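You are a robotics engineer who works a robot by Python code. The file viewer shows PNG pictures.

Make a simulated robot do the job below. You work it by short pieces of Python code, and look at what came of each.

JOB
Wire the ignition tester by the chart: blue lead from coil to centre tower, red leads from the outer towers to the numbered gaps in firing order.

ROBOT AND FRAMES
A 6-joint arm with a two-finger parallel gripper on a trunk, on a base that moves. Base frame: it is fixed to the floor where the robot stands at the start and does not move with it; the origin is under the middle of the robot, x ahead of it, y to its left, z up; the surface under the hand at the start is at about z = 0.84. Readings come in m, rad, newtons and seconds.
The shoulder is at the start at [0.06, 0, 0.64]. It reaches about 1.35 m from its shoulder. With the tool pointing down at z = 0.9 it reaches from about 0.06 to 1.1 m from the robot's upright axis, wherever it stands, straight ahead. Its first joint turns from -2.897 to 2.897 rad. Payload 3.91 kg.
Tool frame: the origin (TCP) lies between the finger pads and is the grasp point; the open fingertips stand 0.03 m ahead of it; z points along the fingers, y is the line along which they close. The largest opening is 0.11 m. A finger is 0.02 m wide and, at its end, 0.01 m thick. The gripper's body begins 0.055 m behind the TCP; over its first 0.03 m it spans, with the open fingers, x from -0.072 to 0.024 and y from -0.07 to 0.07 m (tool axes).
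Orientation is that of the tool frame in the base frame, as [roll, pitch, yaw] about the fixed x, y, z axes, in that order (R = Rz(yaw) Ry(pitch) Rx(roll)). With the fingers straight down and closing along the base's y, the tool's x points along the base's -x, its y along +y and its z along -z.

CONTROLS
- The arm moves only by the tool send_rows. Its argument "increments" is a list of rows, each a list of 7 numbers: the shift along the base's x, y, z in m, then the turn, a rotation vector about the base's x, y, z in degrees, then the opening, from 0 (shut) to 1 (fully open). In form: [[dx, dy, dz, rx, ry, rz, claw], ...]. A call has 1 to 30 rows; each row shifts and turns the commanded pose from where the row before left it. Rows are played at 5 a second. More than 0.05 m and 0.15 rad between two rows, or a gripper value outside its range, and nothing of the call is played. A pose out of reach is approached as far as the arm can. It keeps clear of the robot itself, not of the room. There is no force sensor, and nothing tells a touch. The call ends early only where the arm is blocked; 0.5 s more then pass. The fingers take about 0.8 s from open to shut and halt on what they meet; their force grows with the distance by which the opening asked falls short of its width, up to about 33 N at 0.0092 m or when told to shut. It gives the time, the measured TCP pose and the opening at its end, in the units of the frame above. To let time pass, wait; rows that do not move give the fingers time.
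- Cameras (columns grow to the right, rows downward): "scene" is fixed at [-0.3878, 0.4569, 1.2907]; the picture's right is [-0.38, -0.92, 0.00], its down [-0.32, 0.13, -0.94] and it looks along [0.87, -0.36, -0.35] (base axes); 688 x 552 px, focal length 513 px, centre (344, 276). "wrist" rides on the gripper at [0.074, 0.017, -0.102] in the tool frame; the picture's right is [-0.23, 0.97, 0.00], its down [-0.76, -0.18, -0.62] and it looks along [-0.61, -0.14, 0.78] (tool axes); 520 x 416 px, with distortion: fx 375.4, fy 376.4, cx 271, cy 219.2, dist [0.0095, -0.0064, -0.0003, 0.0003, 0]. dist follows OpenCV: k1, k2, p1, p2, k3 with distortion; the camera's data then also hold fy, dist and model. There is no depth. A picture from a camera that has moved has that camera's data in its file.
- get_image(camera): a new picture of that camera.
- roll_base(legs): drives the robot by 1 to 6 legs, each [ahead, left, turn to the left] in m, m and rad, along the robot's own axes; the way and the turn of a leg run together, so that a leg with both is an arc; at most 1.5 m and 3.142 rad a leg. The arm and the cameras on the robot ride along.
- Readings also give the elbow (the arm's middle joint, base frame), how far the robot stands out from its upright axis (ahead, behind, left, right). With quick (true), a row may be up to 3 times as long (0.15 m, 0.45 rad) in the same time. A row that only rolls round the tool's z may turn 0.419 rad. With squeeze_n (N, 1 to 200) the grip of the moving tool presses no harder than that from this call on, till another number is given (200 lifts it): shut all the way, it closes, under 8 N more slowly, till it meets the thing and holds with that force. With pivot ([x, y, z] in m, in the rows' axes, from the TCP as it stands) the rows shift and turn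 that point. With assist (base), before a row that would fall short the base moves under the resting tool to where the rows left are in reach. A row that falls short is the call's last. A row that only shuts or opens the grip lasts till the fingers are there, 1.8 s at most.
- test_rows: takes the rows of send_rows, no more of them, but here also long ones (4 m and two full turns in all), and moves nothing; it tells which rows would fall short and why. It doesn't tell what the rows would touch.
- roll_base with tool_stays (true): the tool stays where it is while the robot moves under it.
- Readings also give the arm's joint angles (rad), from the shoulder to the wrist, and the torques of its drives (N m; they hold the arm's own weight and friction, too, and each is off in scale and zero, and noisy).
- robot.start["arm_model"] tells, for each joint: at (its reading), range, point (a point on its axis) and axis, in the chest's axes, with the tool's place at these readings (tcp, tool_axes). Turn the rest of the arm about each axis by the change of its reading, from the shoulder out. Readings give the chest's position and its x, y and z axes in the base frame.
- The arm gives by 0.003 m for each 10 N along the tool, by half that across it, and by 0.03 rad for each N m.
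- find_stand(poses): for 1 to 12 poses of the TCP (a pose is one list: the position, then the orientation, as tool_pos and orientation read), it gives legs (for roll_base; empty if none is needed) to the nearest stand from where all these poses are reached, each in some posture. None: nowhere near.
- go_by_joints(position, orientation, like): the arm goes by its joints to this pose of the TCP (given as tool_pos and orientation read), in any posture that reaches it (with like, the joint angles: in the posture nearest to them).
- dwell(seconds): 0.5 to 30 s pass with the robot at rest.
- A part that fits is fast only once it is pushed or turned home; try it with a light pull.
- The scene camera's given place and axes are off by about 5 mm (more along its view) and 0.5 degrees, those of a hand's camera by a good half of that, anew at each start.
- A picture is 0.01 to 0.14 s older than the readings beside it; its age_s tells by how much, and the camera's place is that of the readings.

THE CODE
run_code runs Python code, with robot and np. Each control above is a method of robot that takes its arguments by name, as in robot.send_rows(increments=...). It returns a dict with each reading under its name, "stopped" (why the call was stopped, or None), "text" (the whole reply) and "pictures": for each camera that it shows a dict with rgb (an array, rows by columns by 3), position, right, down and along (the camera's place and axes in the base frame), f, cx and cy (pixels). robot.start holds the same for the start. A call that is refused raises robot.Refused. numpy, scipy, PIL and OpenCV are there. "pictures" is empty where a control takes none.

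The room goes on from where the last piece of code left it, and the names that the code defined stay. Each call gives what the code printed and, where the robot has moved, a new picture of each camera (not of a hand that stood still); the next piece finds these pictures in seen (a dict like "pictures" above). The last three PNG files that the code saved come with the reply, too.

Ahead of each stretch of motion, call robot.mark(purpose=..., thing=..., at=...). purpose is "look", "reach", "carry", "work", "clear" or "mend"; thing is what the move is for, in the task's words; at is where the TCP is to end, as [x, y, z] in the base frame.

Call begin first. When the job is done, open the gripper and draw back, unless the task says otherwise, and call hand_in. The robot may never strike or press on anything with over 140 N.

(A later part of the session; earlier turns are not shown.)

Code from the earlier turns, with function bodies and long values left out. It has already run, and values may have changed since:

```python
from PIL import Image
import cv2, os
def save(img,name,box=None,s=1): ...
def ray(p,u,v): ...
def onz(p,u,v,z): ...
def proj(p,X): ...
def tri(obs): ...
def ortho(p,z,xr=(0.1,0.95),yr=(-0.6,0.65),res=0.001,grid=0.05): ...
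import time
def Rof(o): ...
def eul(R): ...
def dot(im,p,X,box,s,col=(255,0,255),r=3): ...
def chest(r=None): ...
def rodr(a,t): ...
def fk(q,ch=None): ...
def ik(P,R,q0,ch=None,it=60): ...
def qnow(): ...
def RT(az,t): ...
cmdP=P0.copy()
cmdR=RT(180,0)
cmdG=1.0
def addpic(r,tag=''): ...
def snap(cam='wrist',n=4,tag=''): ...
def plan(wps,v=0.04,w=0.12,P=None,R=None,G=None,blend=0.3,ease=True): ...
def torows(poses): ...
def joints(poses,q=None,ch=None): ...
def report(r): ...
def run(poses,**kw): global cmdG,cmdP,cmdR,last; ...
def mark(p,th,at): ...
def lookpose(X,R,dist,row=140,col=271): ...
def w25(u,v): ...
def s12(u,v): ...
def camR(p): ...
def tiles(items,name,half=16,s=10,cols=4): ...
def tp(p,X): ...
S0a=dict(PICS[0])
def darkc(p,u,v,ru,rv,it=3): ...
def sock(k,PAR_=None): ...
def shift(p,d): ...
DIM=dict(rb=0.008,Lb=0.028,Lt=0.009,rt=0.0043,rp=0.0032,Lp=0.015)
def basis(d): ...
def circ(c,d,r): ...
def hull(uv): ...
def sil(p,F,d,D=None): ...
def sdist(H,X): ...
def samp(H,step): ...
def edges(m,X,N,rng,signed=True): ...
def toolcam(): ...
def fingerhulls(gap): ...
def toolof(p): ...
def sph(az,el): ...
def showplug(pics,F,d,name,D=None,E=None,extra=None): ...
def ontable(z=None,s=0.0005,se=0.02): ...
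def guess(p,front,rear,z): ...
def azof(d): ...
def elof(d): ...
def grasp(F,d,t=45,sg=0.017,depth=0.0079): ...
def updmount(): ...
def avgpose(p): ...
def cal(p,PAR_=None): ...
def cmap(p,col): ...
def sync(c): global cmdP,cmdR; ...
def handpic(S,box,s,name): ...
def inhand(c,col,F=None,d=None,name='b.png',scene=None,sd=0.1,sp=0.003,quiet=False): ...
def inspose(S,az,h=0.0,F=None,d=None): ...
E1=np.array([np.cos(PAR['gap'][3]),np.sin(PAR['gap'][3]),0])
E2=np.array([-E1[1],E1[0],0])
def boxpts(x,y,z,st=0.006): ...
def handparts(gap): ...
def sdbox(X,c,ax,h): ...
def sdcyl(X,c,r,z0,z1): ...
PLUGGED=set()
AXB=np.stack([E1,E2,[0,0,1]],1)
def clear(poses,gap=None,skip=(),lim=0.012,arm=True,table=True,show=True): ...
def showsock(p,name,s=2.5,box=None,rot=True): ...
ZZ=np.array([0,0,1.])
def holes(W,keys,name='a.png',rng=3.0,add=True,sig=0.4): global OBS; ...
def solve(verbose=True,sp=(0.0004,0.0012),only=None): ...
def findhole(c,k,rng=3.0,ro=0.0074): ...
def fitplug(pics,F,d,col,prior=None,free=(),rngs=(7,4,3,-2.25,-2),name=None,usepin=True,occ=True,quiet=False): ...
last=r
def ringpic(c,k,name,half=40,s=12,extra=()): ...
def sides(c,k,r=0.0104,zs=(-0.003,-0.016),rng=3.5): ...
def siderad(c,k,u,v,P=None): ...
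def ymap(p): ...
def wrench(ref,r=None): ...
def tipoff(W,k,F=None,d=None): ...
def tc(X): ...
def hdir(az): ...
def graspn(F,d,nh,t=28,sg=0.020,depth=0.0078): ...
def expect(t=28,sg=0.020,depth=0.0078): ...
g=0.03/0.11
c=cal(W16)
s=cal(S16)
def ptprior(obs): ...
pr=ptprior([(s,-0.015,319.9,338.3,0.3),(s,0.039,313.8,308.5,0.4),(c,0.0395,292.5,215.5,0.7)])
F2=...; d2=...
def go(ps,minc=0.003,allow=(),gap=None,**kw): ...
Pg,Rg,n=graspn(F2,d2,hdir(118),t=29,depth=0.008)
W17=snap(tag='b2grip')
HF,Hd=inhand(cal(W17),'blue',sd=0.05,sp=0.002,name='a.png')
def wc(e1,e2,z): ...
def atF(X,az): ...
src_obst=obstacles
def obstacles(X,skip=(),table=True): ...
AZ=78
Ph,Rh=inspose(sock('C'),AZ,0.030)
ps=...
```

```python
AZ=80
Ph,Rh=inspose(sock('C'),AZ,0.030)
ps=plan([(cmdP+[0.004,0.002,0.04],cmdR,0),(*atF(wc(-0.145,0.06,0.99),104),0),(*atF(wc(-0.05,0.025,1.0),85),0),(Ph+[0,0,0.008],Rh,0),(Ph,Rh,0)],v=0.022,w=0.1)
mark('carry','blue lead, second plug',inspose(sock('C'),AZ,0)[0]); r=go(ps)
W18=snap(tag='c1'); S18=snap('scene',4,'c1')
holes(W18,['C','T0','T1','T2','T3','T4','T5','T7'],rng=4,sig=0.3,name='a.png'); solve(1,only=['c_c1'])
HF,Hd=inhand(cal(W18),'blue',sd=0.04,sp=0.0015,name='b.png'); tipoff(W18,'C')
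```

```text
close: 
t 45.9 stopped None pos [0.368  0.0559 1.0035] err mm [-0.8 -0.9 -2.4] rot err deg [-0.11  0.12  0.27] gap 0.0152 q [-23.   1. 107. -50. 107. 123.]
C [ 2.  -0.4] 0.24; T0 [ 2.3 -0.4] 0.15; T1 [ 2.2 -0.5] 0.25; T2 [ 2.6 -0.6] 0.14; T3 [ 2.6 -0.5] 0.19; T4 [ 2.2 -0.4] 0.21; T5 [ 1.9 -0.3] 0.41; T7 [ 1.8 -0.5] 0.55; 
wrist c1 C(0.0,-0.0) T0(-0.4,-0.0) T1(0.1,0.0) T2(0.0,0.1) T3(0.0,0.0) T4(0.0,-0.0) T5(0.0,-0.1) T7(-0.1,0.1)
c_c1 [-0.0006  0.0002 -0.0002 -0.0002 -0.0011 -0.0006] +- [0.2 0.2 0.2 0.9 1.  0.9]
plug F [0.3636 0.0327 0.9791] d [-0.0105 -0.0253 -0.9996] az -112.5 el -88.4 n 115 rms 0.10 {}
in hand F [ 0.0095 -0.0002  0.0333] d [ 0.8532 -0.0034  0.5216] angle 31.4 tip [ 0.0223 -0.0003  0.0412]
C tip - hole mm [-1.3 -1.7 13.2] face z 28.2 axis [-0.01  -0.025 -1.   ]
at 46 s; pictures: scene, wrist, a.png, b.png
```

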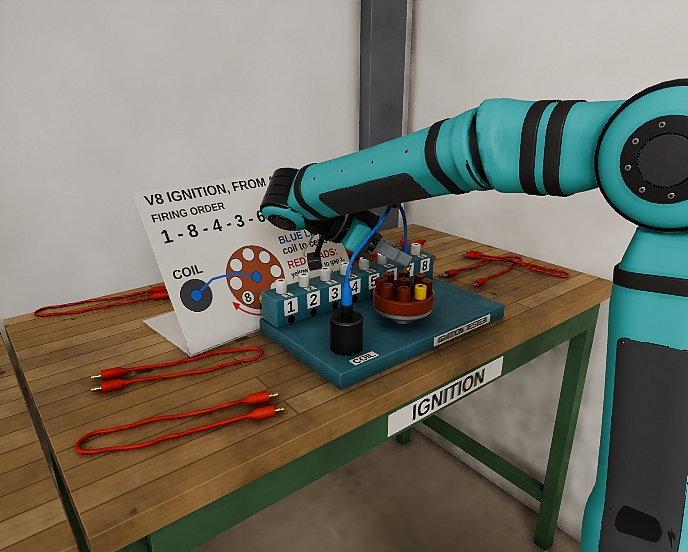

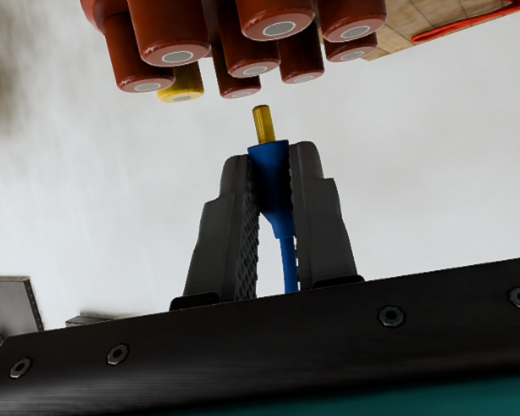

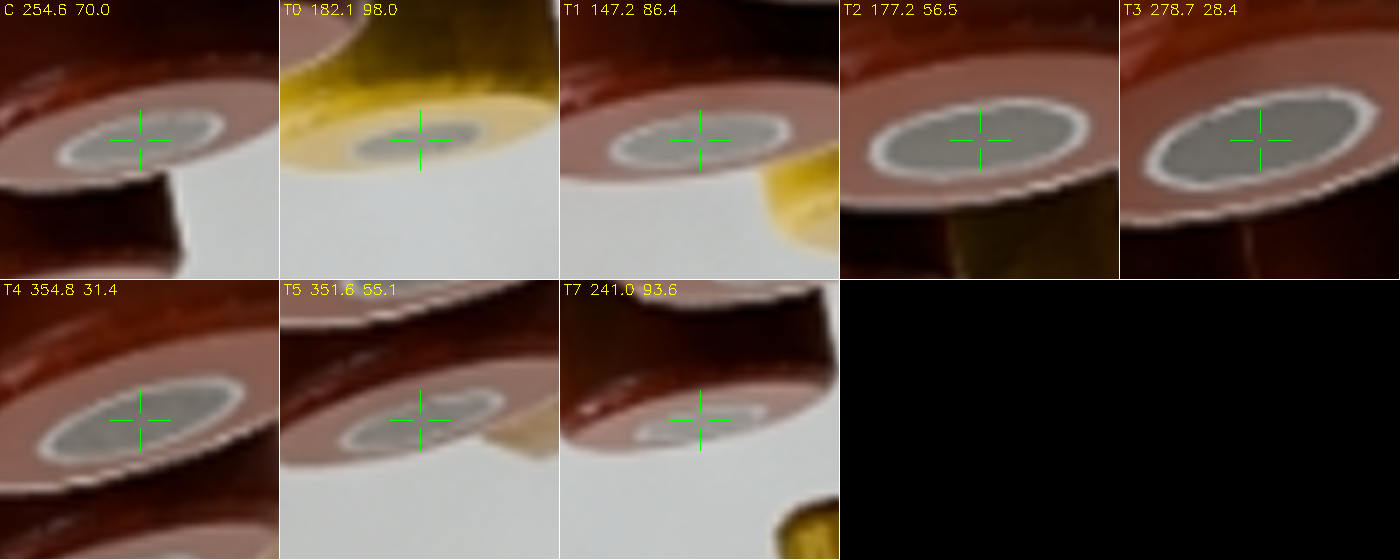

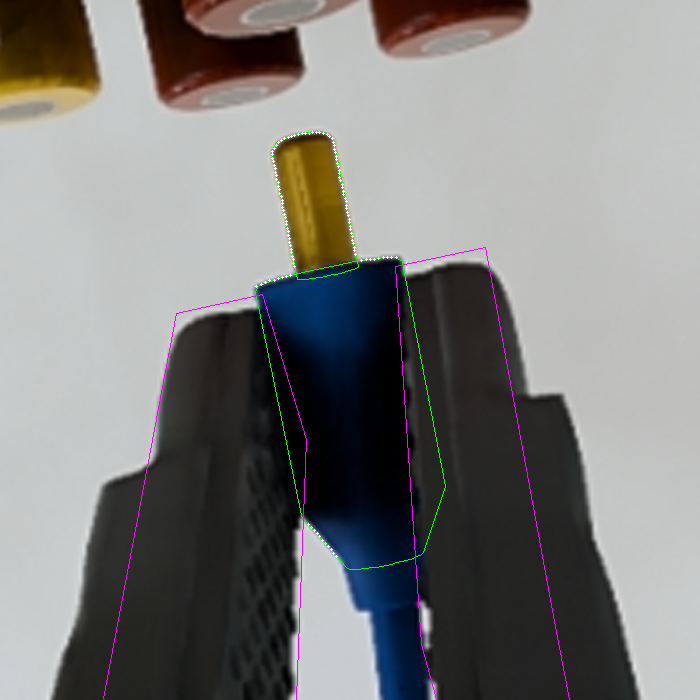

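```python
solve(0)
def scenecheck(W,S,name='a.png',ks=(),half=22,s=20):
    c=cal(W); sc=cal(S); Pt,Rt=toolof(c); F=Pt+Rt@HF; d=Rt@Hd
    u,v=proj(sc,F)[0]; n=2*half*s
    t=cv2.warpAffine(sc['rgb'],np.array([[1/s,0,u-half],[0,1/s,v-half]]),(n,n),flags=cv2.INTER_CUBIC|cv2.WARP_INVERSE_MAP)
    t=(255*(t/255.)**0.7).astype(np.uint8)
    f=lambda X:np.round((X-[u-half,v-half])*s).astype(np.int32)
    cv2.polylines(t,[f(H) for H in sil(sc,F,d)],True,(0,255,0),1)
    for k in ks: cv2.polylines(t,[f(proj(sc,circ(sock(k),ZZ,0.0039)))],True,(0,255,255),1)
    for sg in(1,-1):
        cv2.polylines(t,[f(proj(sc,Pt+np.array([[0.0096,sg*0.0176,0.005],[0.0096,sg*0.0176,0.0286],[-0.0096,sg*0.0176,0.0286],[-0.0096,sg*0.0176,0.005]])@Rt.T))],False,(255,0,255),1)
    Image.fromarray(t).save(name)
S18=snap('scene',8,'c1')
scenecheck(W18,S18,ks=['C','T0','T1','T2','T5','G8'])
tipoff(W18,'C')
```

```text
C tip - hole mm [-1.2 -1.6 13.2] face z 28.2 axis [-0.01  -0.025 -1.   ]
at 46 s; pictures: a.png
```

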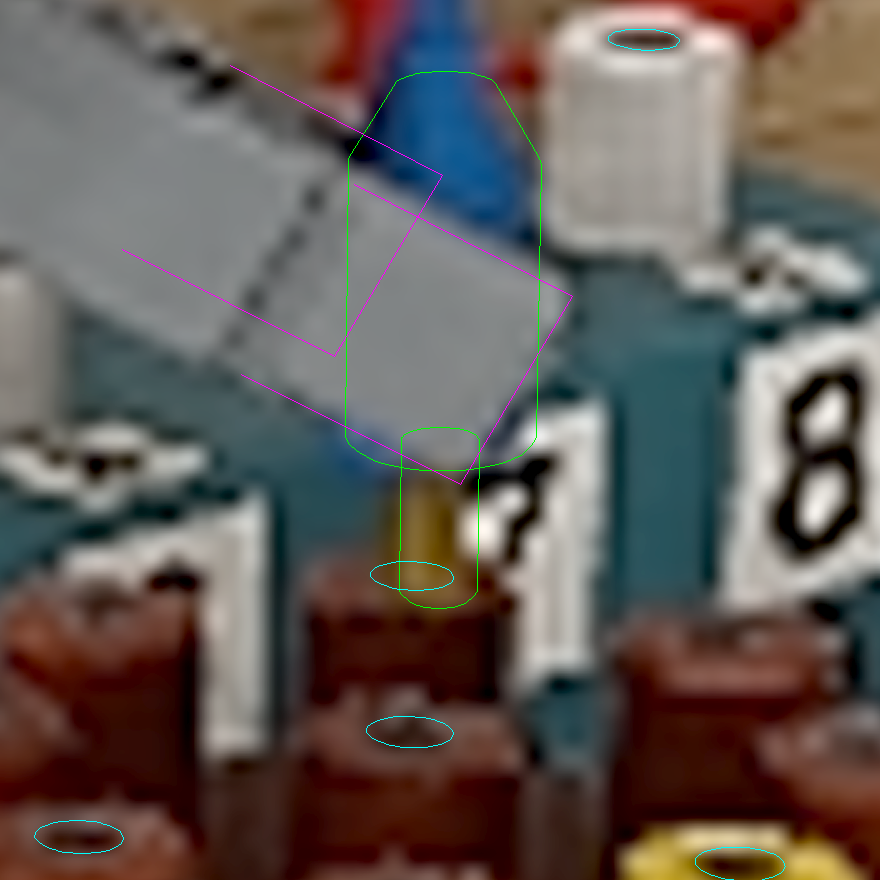

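```python
for k in DIM: DIM[k]*=0.993
HF,Hd=inhand(cal(W18),'blue',F=np.array([0.0101,0,0.0325]),d=np.array([0.866,0,0.5]),sd=0.02,sp=0.0015,name=None); tipoff(W18,'C')
def enter(k,az,h0=0.0175,h1=0.004):
    P1,R=inspose(sock(k),az,h0); P2,_=inspose(sock(k),az,h1)
    ps=plan([(P1,R,0)],v=0.006,w=0.03,ease=False)+[(P1,R,0)]
    return ps+plan([(P2,R,0)],P=P1,R=R,v=0.003,ease=False)
ref=last; sync(cal(W18))
mark('work','blue lead into centre tower',inspose(sock('C'),AZ,0)[0])
r=go(enter('C',AZ)); print('force',wrench(ref))
W19=snap(tag='c2'); tipoff(W19,'C'); c=cal(W19); Pt,Rt=toolof(c)
ringpic(c,'C','b.png',extra=sil(c,Pt+Rt@HF,Rt@Hd))
```

```text
plug F [0.3638 0.033  0.9791] d [-0.0028 -0.0124 -0.9999] az -102.6 el -89.3 n 115 rms 0.11 {}
in hand F [ 0.0097 -0.0002  0.033 ] d [0.8604 0.0018 0.5096] angle 30.6 tip [ 0.0225 -0.0002  0.0406]
C tip - hole mm [-1.1 -1.  13.3] face z 28.2 axis [-0.003 -0.012 -1.   ]
sync [-0.7 -0.4 -2. ] [-0.1   0.13  0.15]
close: tip-C 5.6@7
t 47.8 stopped None pos [0.3689 0.0577 0.9825] err mm [-0.3  0.9  2.4] rot err deg [-0.26  0.17  0.07] gap 0.0152 q [-23.   1. 109. -49. 106. 125.]
force [-3.8 -3.4  4.5]
C tip - hole mm [-0.1 -0.3 -8.5] face z 6.4 axis [-0.003 -0.005 -1.   ]
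at 48 s; pictures: scene, wrist, b.png
```

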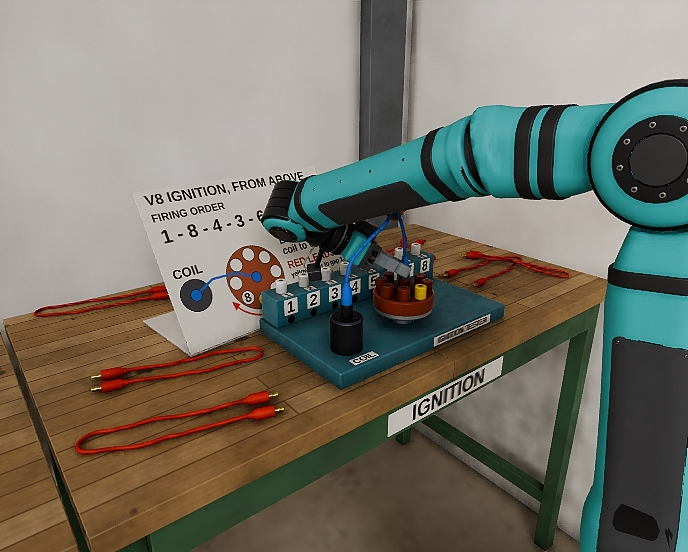

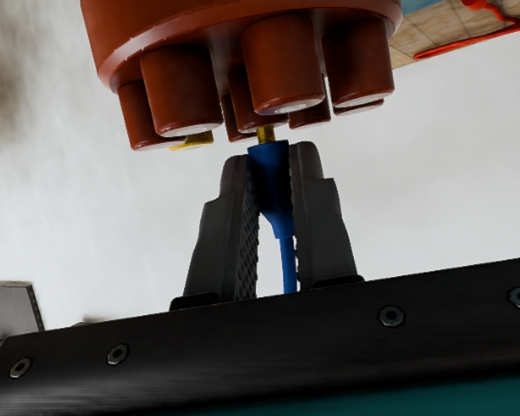

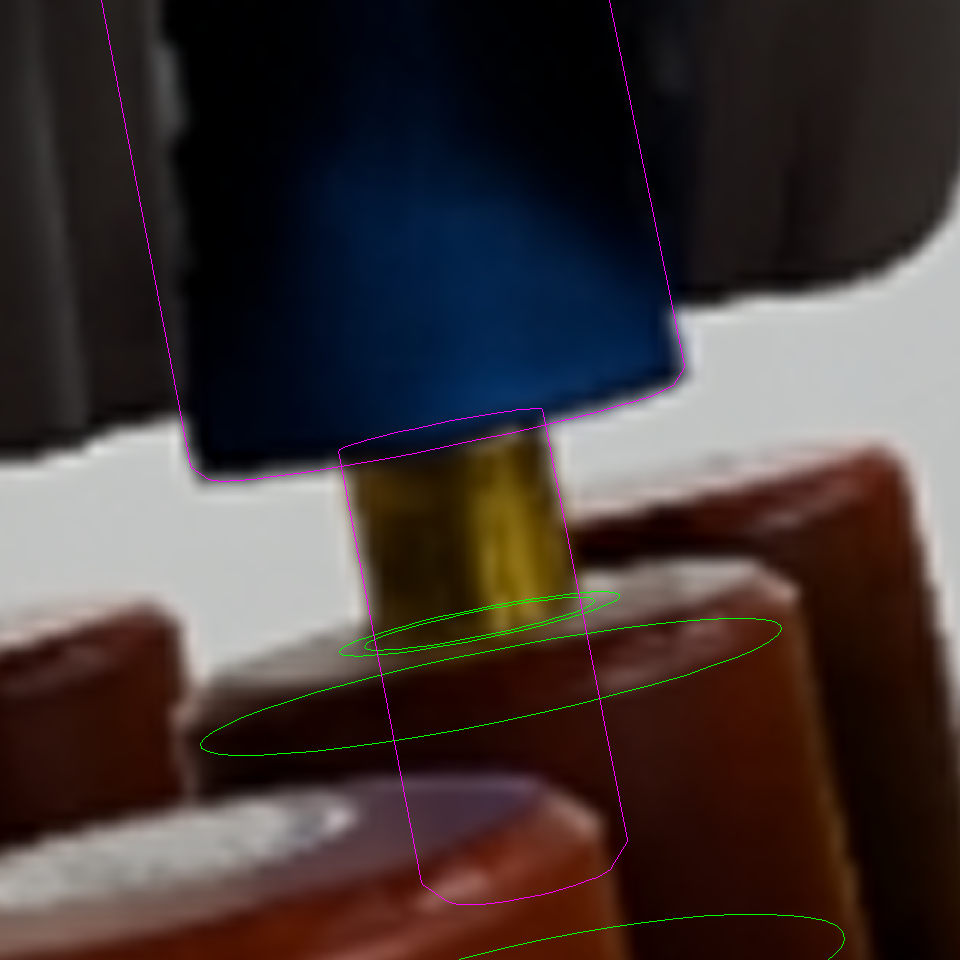

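```python
def home(k,az,tag,push=-0.008,pull=0.0017):
    P4,R=inspose(sock(k),az,push); P5,_=inspose(sock(k),az,pull)
    ps=plan([(P4,R,0)],v=0.003,ease=False)+[(P4,R,0)]
    r=run(ps); print('force',wrench(ref)); W=snap(n=1,tag=tag+'p'); tipoff(W,k)
    r=run(plan([(P5,R,0)],v=0.005,ease=False)); print('force',wrench(ref))
    W=snap(tag=tag); tipoff(W,k); c=cal(W); Pt,Rt=toolof(c)
    ringpic(c,k,'b.png',extra=sil(c,Pt+Rt@HF,Rt@Hd),half=45,s=8); return W
W20=home('C',AZ,'c3')
S20=snap('scene',4,'c3'); save(S20['rgb'],'c.png',(260,160,460,370),6)
```

```text
t 48.9 stopped None pos [0.3691 0.0571 0.9755] err mm [-0.1  0.3  7.4] rot err deg [-0.62  0.08 -0.37] gap 0.0152 q [-23.   1. 109. -49. 105. 126.]
force [-3.5 -6.4 22.6]
C tip - hole mm [ -0.1  -0.5 -14.5] face z 0.4 axis [-0.    -0.012 -1.   ]
t 49.6 stopped None pos [0.3693 0.0567 0.9758] err mm [ 0.1 -0.1 -2. ] rot err deg [ 0.01  0.39 -0.2 ] gap 0.0152 q [-23.   1. 109. -48. 105. 125.]
force [-6.4 -5.1 -5.8]
C tip - hole mm [ -0.2  -0.6 -15.2] face z -0.3 axis [-0.007  0.001 -1.   ]
at 50 s; pictures: scene, wrist, b.png, c.png
```

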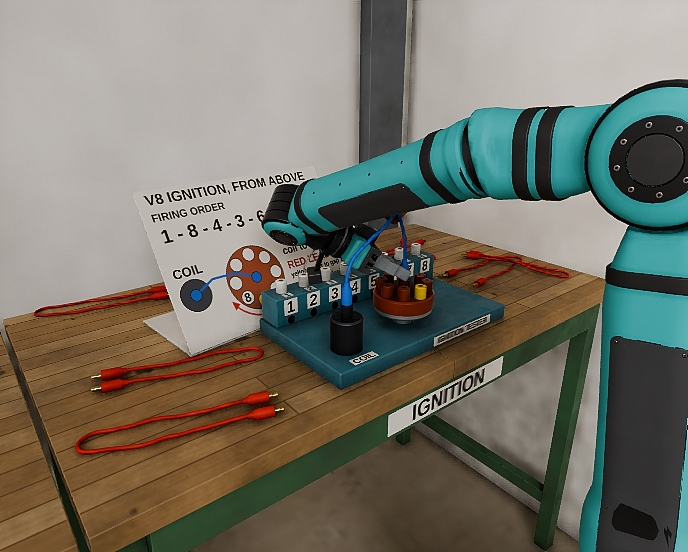

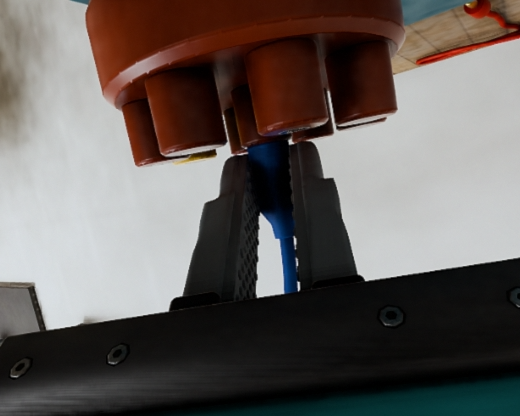

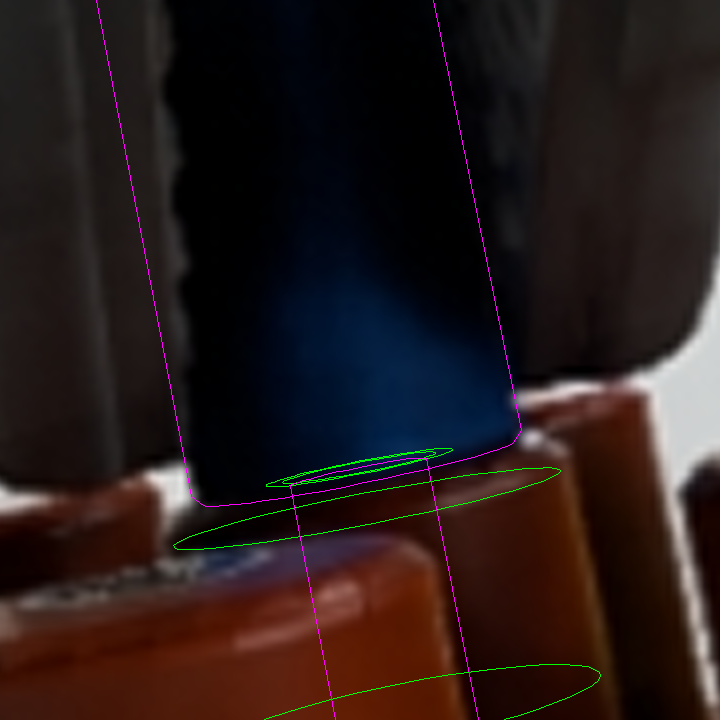

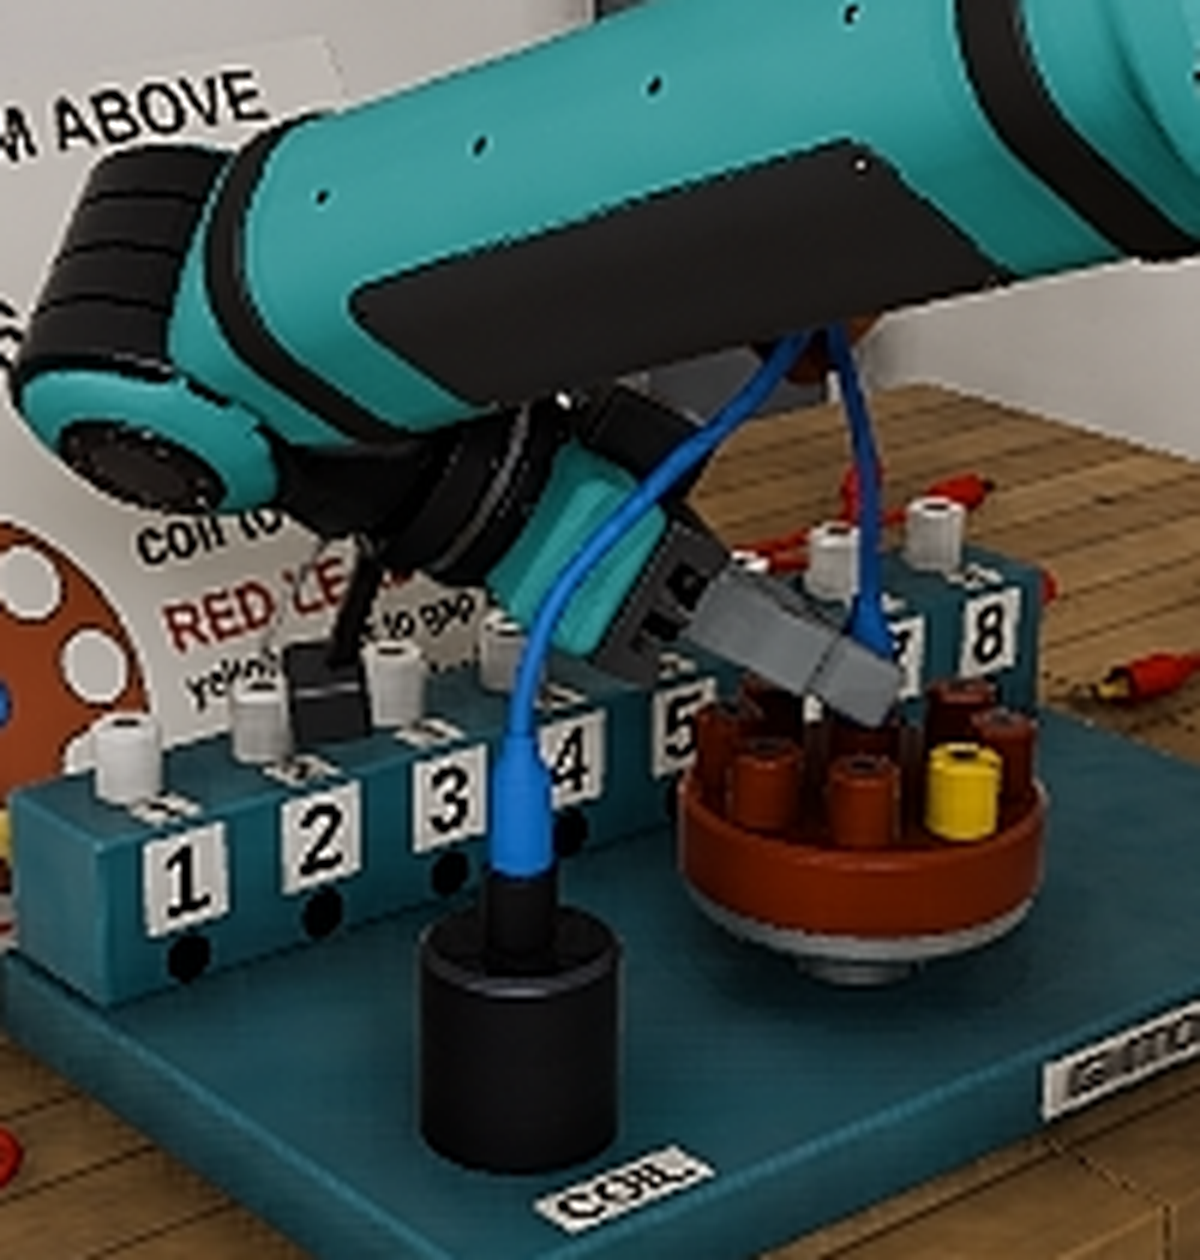

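```python
PLUGGED.add('C'); s0=cal(S0a); ZT=0.8395; PAR_ZT=ZT
def flat(p,front,rear,name=None,z=None,others=(),**kw):
    z=ZT if z is None else z
    F,d=guess(p,front,rear,z+DIM['rb']); return fitplug([p]+list(others),F,d,'red',ontable(z,s=0.0003,se=0.01),name=name,**kw)[:2]
FA1,dA1=flat(s0,(269,396),(243,402),'a.png',rngs=(5,4,3)); FA2,dA2=flat(s0,(274.5,410.5),(247.5,417),'b.png',rngs=(5,4,3))
def release(az,back=0.05,gap=0.026,up=0.004):
    g=gap/0.11; P=cmdP-[0,0,0.0012]
    return [(P,cmdR,0),(P,cmdR,g)],P+hdir(az)*back+[0,0,up],g
ps,Pb,g=release(80,0.055)
Pg,Rg,n=graspn(FA1,dA1,ZZ,sg=0.0208); pre=Pg+[0,0,0.045]; g2=0.028/0.11
wps=[(Pb,cmdR,g),(Pb+[0.0,0.08,0.06],RT(88,-52),g),(np.array([0.33,0.34,1.07]),RT(150,-15),g2),(pre+[0,0.01,0.07],RT(250,20),g2),(pre,Rg,g2)]
ps+=plan(wps,P=ps[-1][0],G=g,v=0.035,w=0.135); print(len(ps)); print(np.degrees(joints(ps)).round(0)); clear(ps,lim=0.02)
```

```text
plug F [0.2486 0.3208 0.8479] d [-0.0241 -0.9997 -0.0002] az -91.4 el -0.0 n 49 rms 0.12 {}
plug F [0.2111 0.3221 0.848 ] d [-0.0385 -0.9993 -0.0006] az -92.2 el -0.0 n 51 rms 0.30 {}
33
[[-23.   2. 109. -48. 105. 126.]
 [-23.   2. 109. -48. 105. 126.]
 [-24.   2. 108. -48. 106. 126.]
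 [-27.   4. 106. -46. 108. 127.]
 [-29.   4. 103. -45. 109. 126.]
 [-31.   4. 100. -44. 109. 124.]
 [-34.   4.  98. -43. 109. 122.]
 [-35.   3.  97. -41. 106. 117.]
 [-36.   2.  97. -39. 103. 112.]
 [-38.   1.  97. -37. 100. 107.]
 [-39.  -0.  96. -34.  97. 102.]
 [-39.  -1.  96. -31.  94.  97.]
 [-40.  -2.  96. -28.  91.  91.]
 [-40.  -2.  95. -24.  89.  85.]
 [-40.  -3.  95. -20.  86.  79.]
 [-40.  -3.  95. -16.  84.  73.]
 [-40.  -3.  95. -13.  84.  66.]
 [-40.  -3.  95. -11.  85.  58.]
 [-40.  -3.  96. -10.  86.  51.]
 [-40.  -3.  96.  -9.  87.  44.]
 [-41.  -3.  96.  -8.  88.  36.]
 [-41.  -2.  97.  -7.  89.  29.]
 [-41.  -2.  97.  -7.  90.  22.]
 [-41.  -2.  98.  -6.  91.  15.]
 [-42.  -1.  98.  -6.  93.   8.]
 [-42.  -1.  98.  -6.  94.   1.]
 [-43.  -1.  99.  -7.  95.  -5.]
 [-44.  -1.  99.  -7.  96. -12.]
 [-45.  -0. 100.  -8.  97. -19.]
 [-45.   0. 101.  -9.  97. -25.]
 [-46.   1. 103. -12.  96. -31.]
 [-48.   1. 106. -16.  94. -36.]
 [-48.   1. 108. -18.  93. -38.]]
close: tip-plugC -1.1@0, tip-C 2.1@0, tip-T4 5.2@2, tip-T2 6.7@2, tip-T3 7.7@2, finger-plugC 8.3@0, tip-T1 8.5@2, cam-G1 8.8@3, tip-T5 12.3@1, tip-T0 14.8@1, finger-T4 14.8@1, finger-T2 15.2@0, finger-T3 15.7@1, finger-T1 15.8@1, body-plugK 16.3@3
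at 50 s; pictures: a.png, b.png
```

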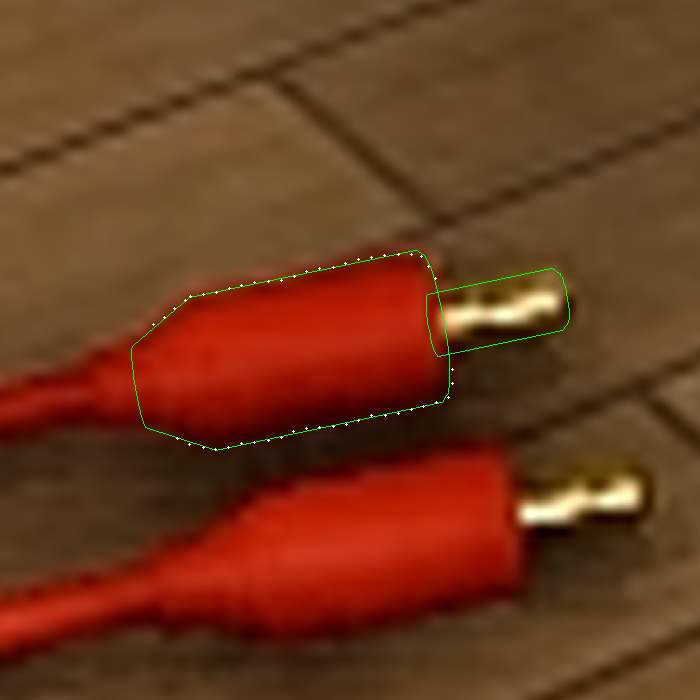

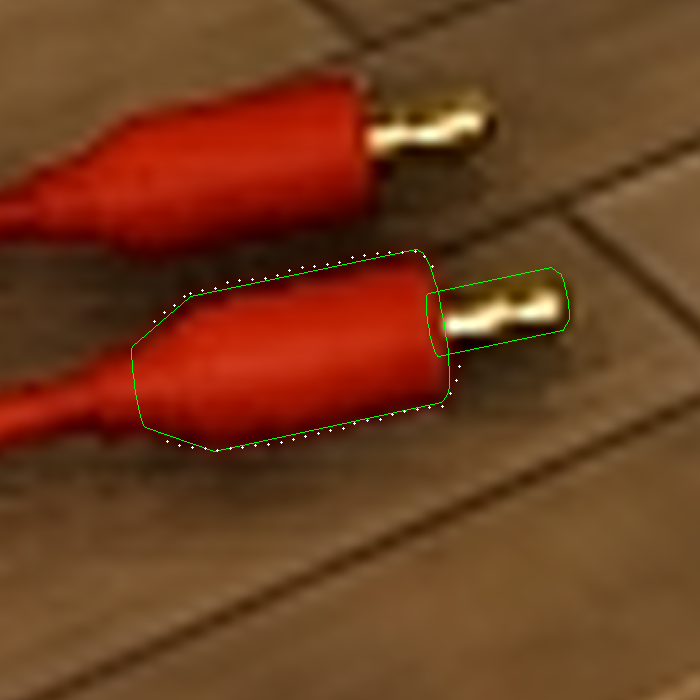

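```python
ps,Pb,g=release(80,0.055)
ps+=plan([(Pb,cmdR,g),(Pb+[0.0,0.08,0.06],RT(88,-52),g)],P=ps[-1][0],G=g,v=0.03,w=0.135)
mark('clear','blue lead, second plug',ps[-1][0]); r=go(ps,allow=[('tip','plugC'),('tip','C')])
W21=snap(tag='c4'); save(W21['rgb'][::-1,::-1],'b.png',s=2)
ps=plan([(np.array([0.33,0.34,1.07]),RT(150,-15),g2),(pre+[0,0.01,0.07],RT(250,20),g2),(pre,Rg,g2)],v=0.035,w=0.14)
mark('reach','red lead for gap 6, first plug',Pg); r=go(ps)
W22=snap(tag='a1pre'); S22=snap('scene',4,'a1pre')
showplug([cal(W22)],FA1,dA1,'a.png'); save(S22['rgb'],'c.png',(260,160,460,370),5)
```

```text
close: tip-plugC -1.1@0, tip-C 2.1@0, cam-G1 4.4@3, tip-T3 5.1@3, tip-T2 5.1@3, tip-T4 5.1@2, tip-T1 7.3@2, finger-plugC 8.3@0
t 52.0 stopped None pos [0.3781 0.1921 1.0396] err mm [-0.6  1.1 -1. ] rot err deg [ 0.14 -0.1  -0.22] gap 0.0262 q [-34.   4.  97. -43. 110. 123.]
close: 
t 57.9 stopped None pos [0.2481 0.3484 0.9152] err mm [-1.1  1.8 -0.7] rot err deg [-0.2  -0.18 -0.31] gap 0.0272 q [-48.   1. 108. -18.  93. -37.]
at 58 s; pictures: scene, wrist, b.png, a.png, c.png
```

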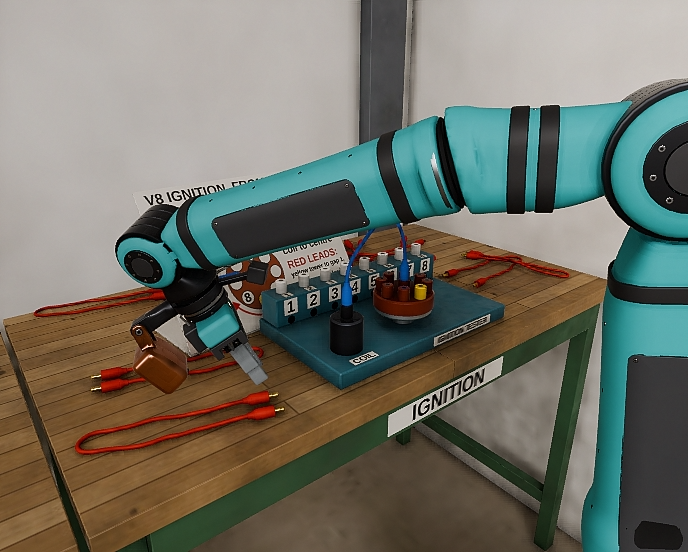

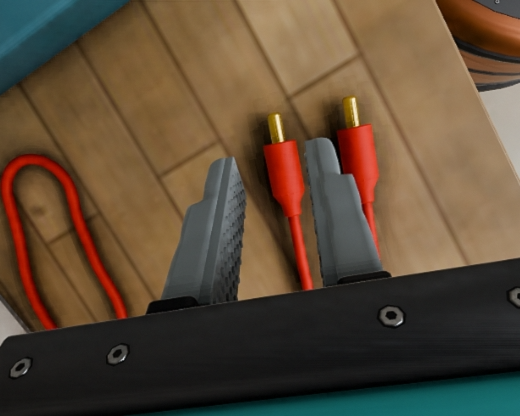

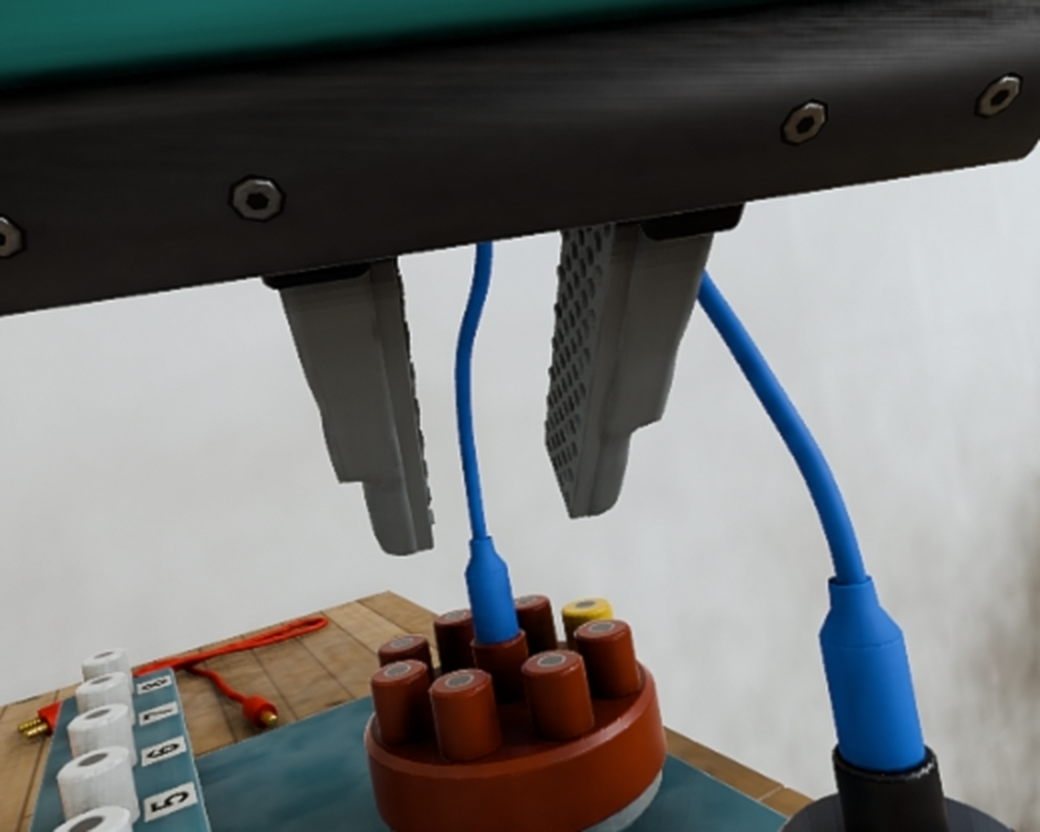

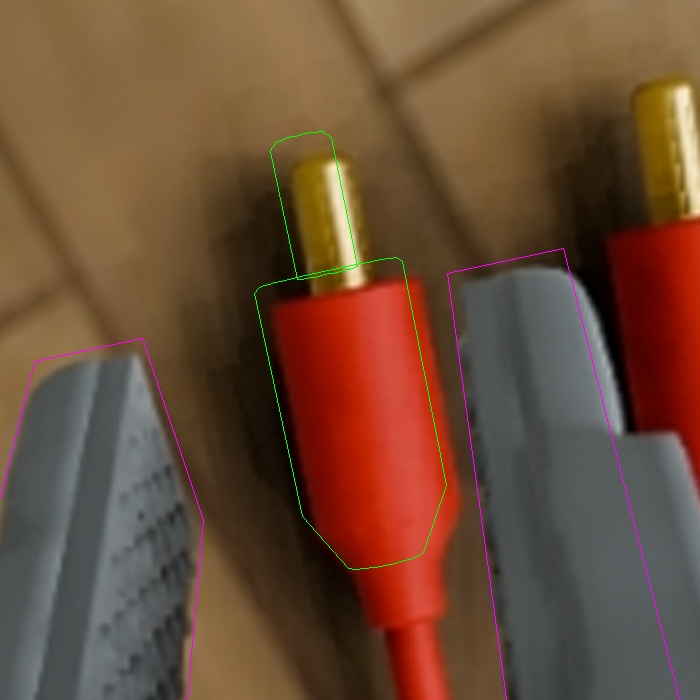

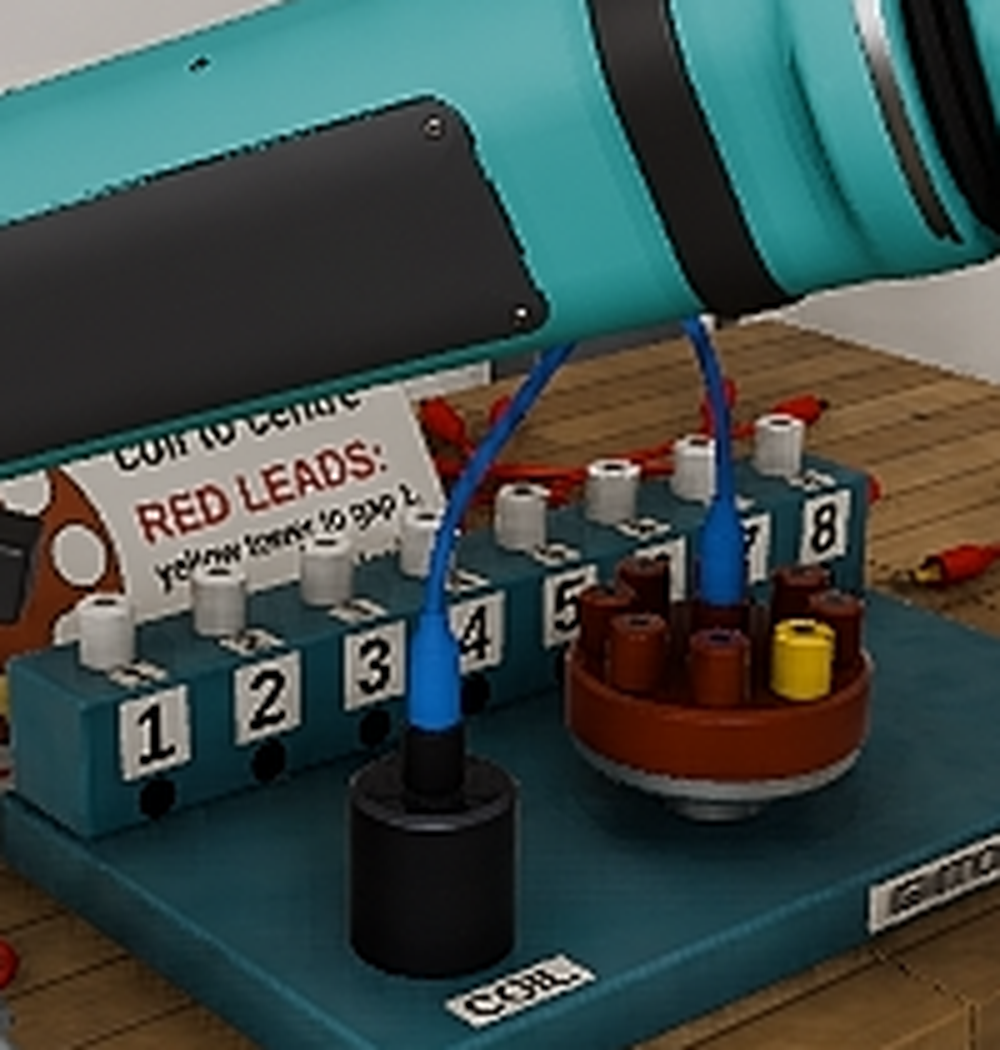

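```python
ZT=0.8393
def refit(W,F,d,name='a.png',prior=None,others=(),rngs=(10,7,4,3,-2.25,-2),**kw):
    return fitplug([cal(W)]+[cal(o) for o in others],F,d,'red',prior or ontable(ZT,s=0.0005,se=0.015),name=name,rngs=rngs,**kw)[:2]
def grip(W,F,d,nh=ZZ,t=28,sg=0.0208,depth=0.007,gap=None,stand=0.018,tag='g',allow=(('tip','table'),),minc=0.002):
    global HF,Hd
    sync(cal(W)); g=cmdG if gap is None else gap/0.11
    Pg,Rg,n=graspn(F,d,nh,t,sg,depth)
    ps=plan([(Pg+n*stand,Rg,g),(Pg,Rg,g)],v=0.014,w=0.06,blend=0.1)
    ref_=last; r=go(ps+[(Pg,Rg,g),(Pg,Rg,0)],allow=allow,minc=minc); print('force',wrench(ref_))
    Wg=snap(tag=tag); HF,Hd=expect(t,sg,depth); print('expect',HF)
    HF,Hd=inhand(cal(Wg),'red',sd=0.04,sp=0.0015,name='b.png'); return Wg
FA1,dA1=refit(W22,FA1+[-0.002,0.002,0],dA1)
W23=grip(W22,FA1,dA1,tag='a1g')
```

```text
plug F [0.2473 0.3234 0.8475] d [-0.0285 -0.9996  0.0016] az -91.6 el 0.1 n 184 rms 0.31 {}
sync [-0.7  1.  -1.1] [-0.14 -0.18 -0.32]
close: tip-table 1.2@4, orange-table 11.1@4
t 59.7 stopped None pos [0.247  0.3486 0.8732] err mm [-1.1 -0.7  2. ] rot err deg [-0.21 -0.18  0.46] gap 0.0154 q [-49.   2. 111. -18.  89. -36.]
force [0.4 0.5 1. ]
expect [0.0117 0.     0.0331]
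plug F [0.2469 0.3232 0.8481] d [-0.0162 -0.9995 -0.0253] az -90.9 el -1.4 n 98 rms 0.30 {}
in hand F [ 0.0104 -0.      0.034 ] d [ 0.8682 -0.0047  0.4961] angle 29.7 tip [ 0.0233 -0.0001  0.0414]
at 60 s; pictures: scene, wrist, a.png, b.png
```

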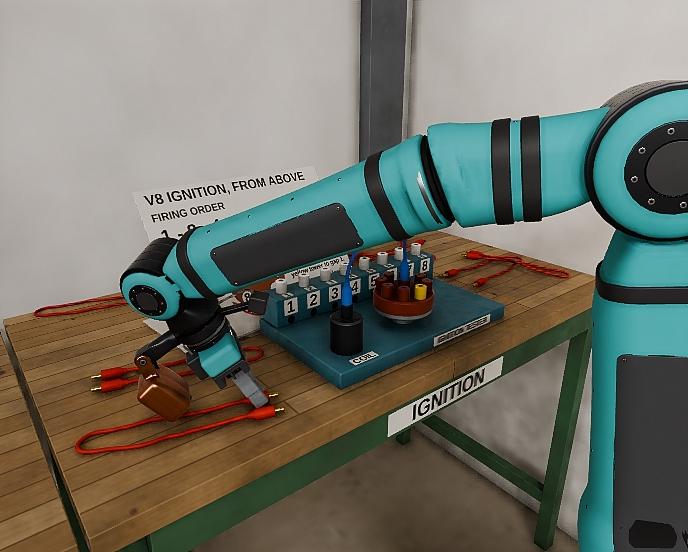

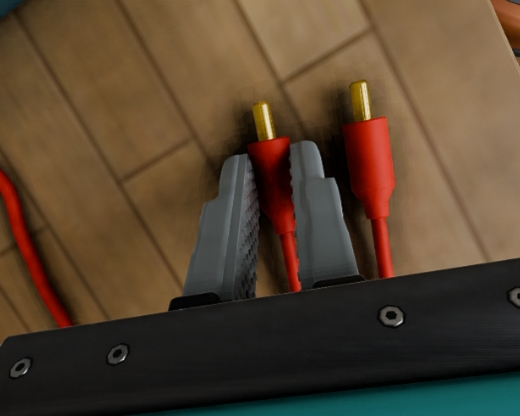

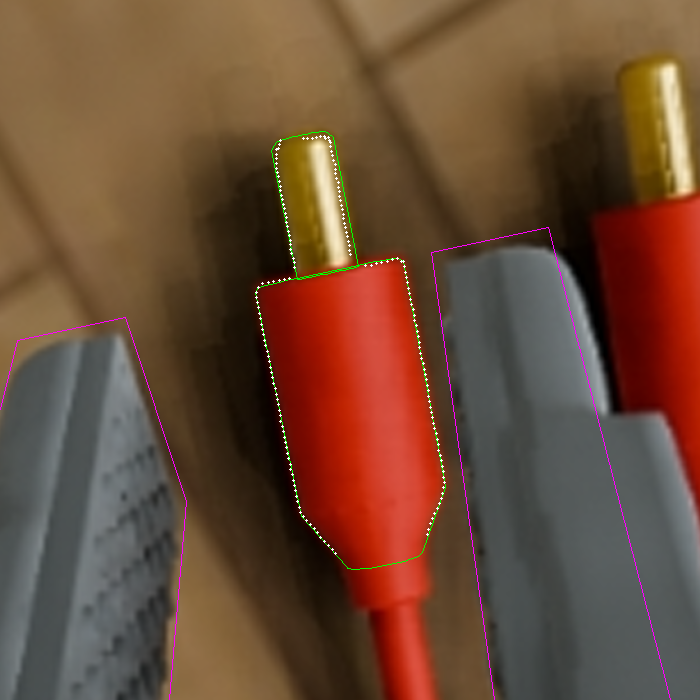

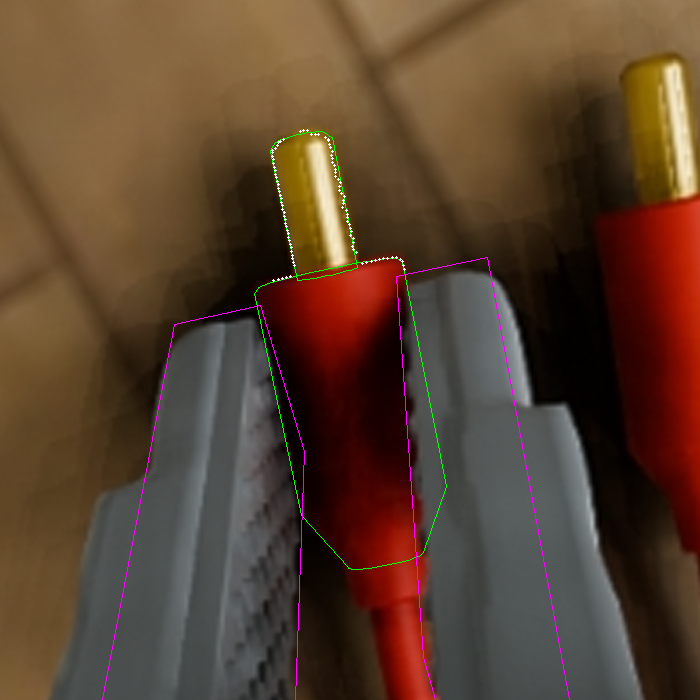

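```python
CAB={'blue':np.array([sock('K')+[0,0,0.04],sock('K')+[0.005,-0.008,0.09],[0.345,0.09,1.10],[0.365,0.055,1.13],sock('C')+[0,0.005,0.13],sock('C')+[0,0,0.04]])}
def dense(C,st=0.006):
    S=np.r_[0,np.cumsum(np.linalg.norm(np.diff(C,axis=0),axis=1))]; t=np.arange(0,S[-1],st); return np.stack([np.interp(t,S,C[:,i]) for i in range(3)],1)
from scipy.spatial import cKDTree
def obstacles(X,skip=(),table=True):
    O=src_obst(X,skip,table); O['base']=sdbox(X,np.array([0.4096,0.0452,0.855]),AXB,np.array([0.206,0.122,0.016]))
    for k,C in CAB.items(): O['~'+k]=cKDTree(dense(C)).query(X)[0]-0.003
    return O
def go(ps,minc=0.003,allow=(),gap=None,**kw):
    b=clear(ps,gap=gap)
    bad=[(k,round(v[0]*1000,1)) for k,v in b.items() if v[0]<minc and k[1][0]!='~' and not any(k==a or (a[0]=='*' and a[1]==k[1]) for a in allow)]
    assert not bad,bad
    return run(ps,**kw)
def poseF(F,az,t):
    R=RT(az,t); return np.array(F)-R@HF,R
ps=plan([(cmdP+[0,0,0.04],RT(268,24),0),(*poseF([0.32,0.31,1.02],274,-10),0),(*poseF([0.40,0.24,1.12],278,-42),0)],v=0.03,w=0.11)
print(np.degrees(joints(ps)).round(0)[[0,-1]])
mark('carry','red lead for gap 6, first plug',inspose(sock('G6'),255,0)[0]); r=go(ps,allow=[('tip','table')])
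W24=snap(n=1,tag='a1c'); S24=snap('scene',1,'a1c'); save(S24['rgb'],'c.png',(180,80,460,410),4)
```

```text
[[-48.   2. 110. -17.  89. -37.]
 [ -9.  -2.  89.  42.  91. -88.]]
close: 
t 63.8 stopped None pos [0.3997 0.2242 1.1534] err mm [-2.4 -0.9  1.2] rot err deg [-0.11 -0.08  0.18] gap 0.0154 q [ -9.  -2.  89.  42.  92. -88.]
at 64 s; pictures: scene, wrist, c.png
```

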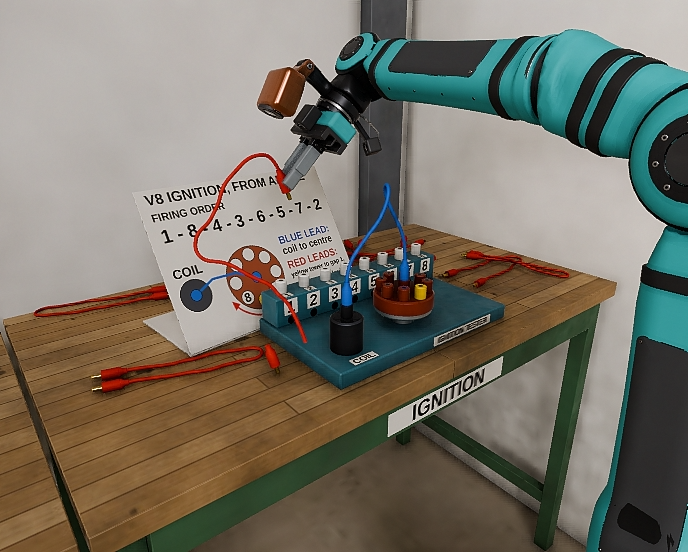

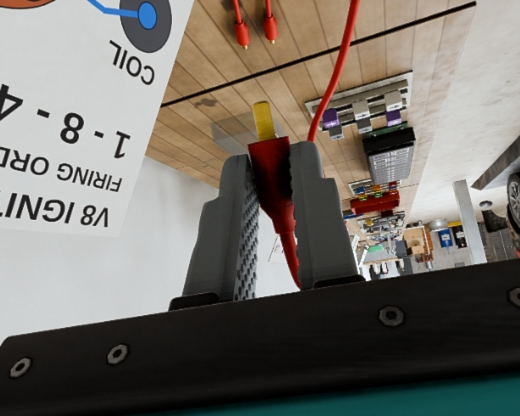

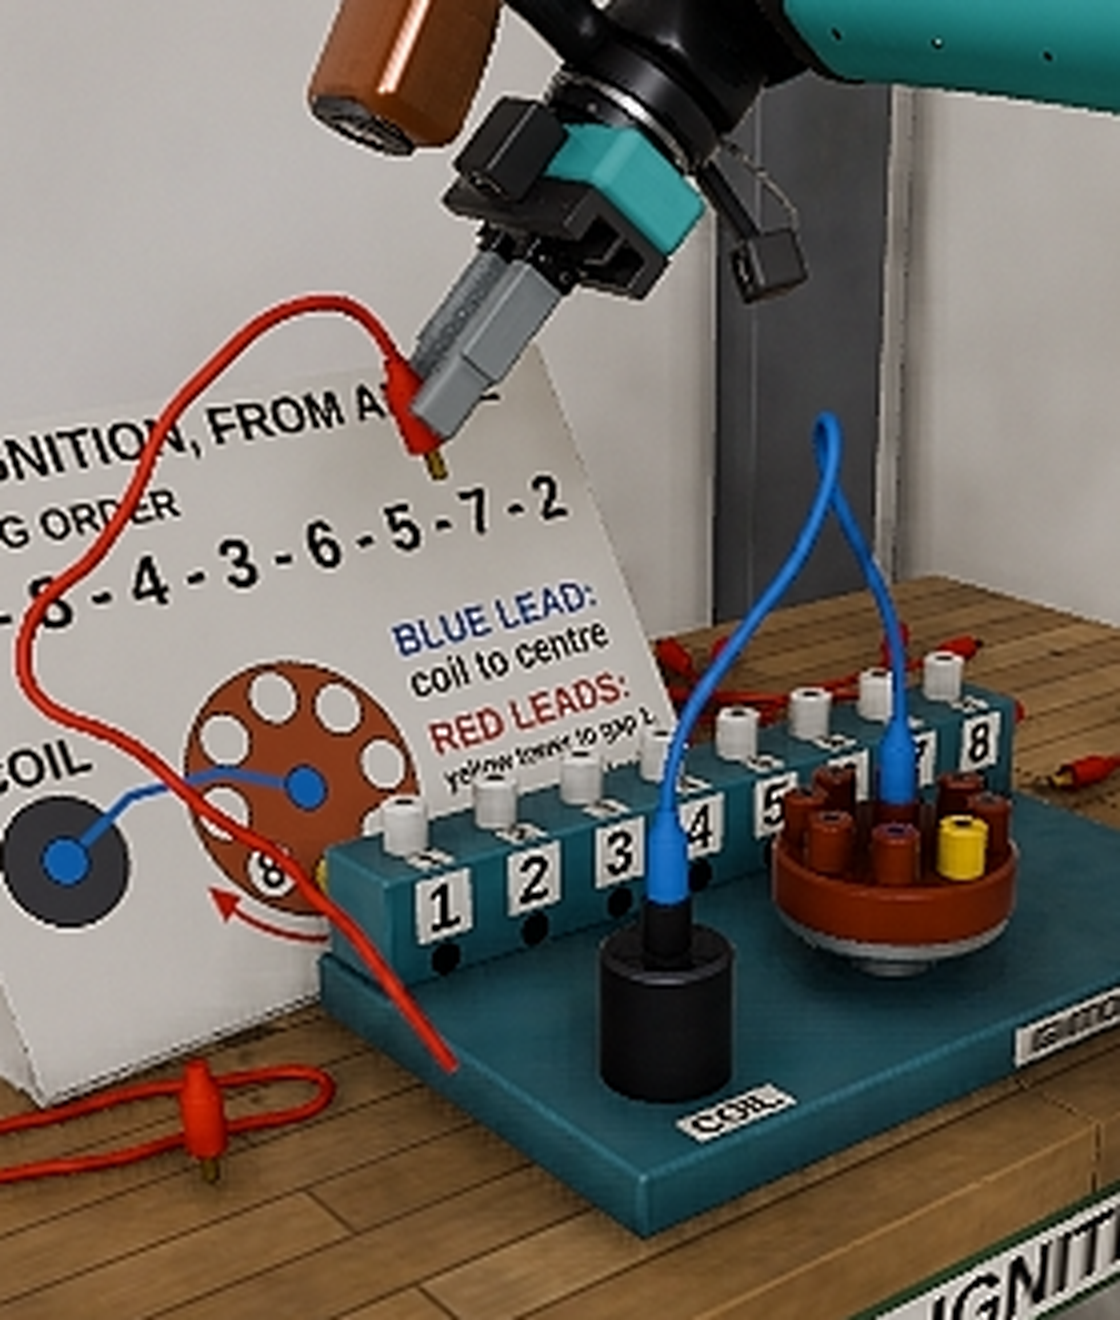

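```python
ims=[]
for i in range(4):
    r=robot.get_image(camera='scene'); ims.append(r['pictures']['scene']['rgb'][130:410,170:370]); print(r['text'],r.get('taken')); time.sleep(0.5)
save(np.hstack(ims),'a.png',s=1.8)
S24=snap('scene',1,'a1c'); W24=snap(n=1,tag='a1c2'); save(S24['rgb'],'c.png',(180,80,460,410),4)
```

```text
taken 
taken 
taken 
taken
at 69 s; pictures: a.png, c.png
```

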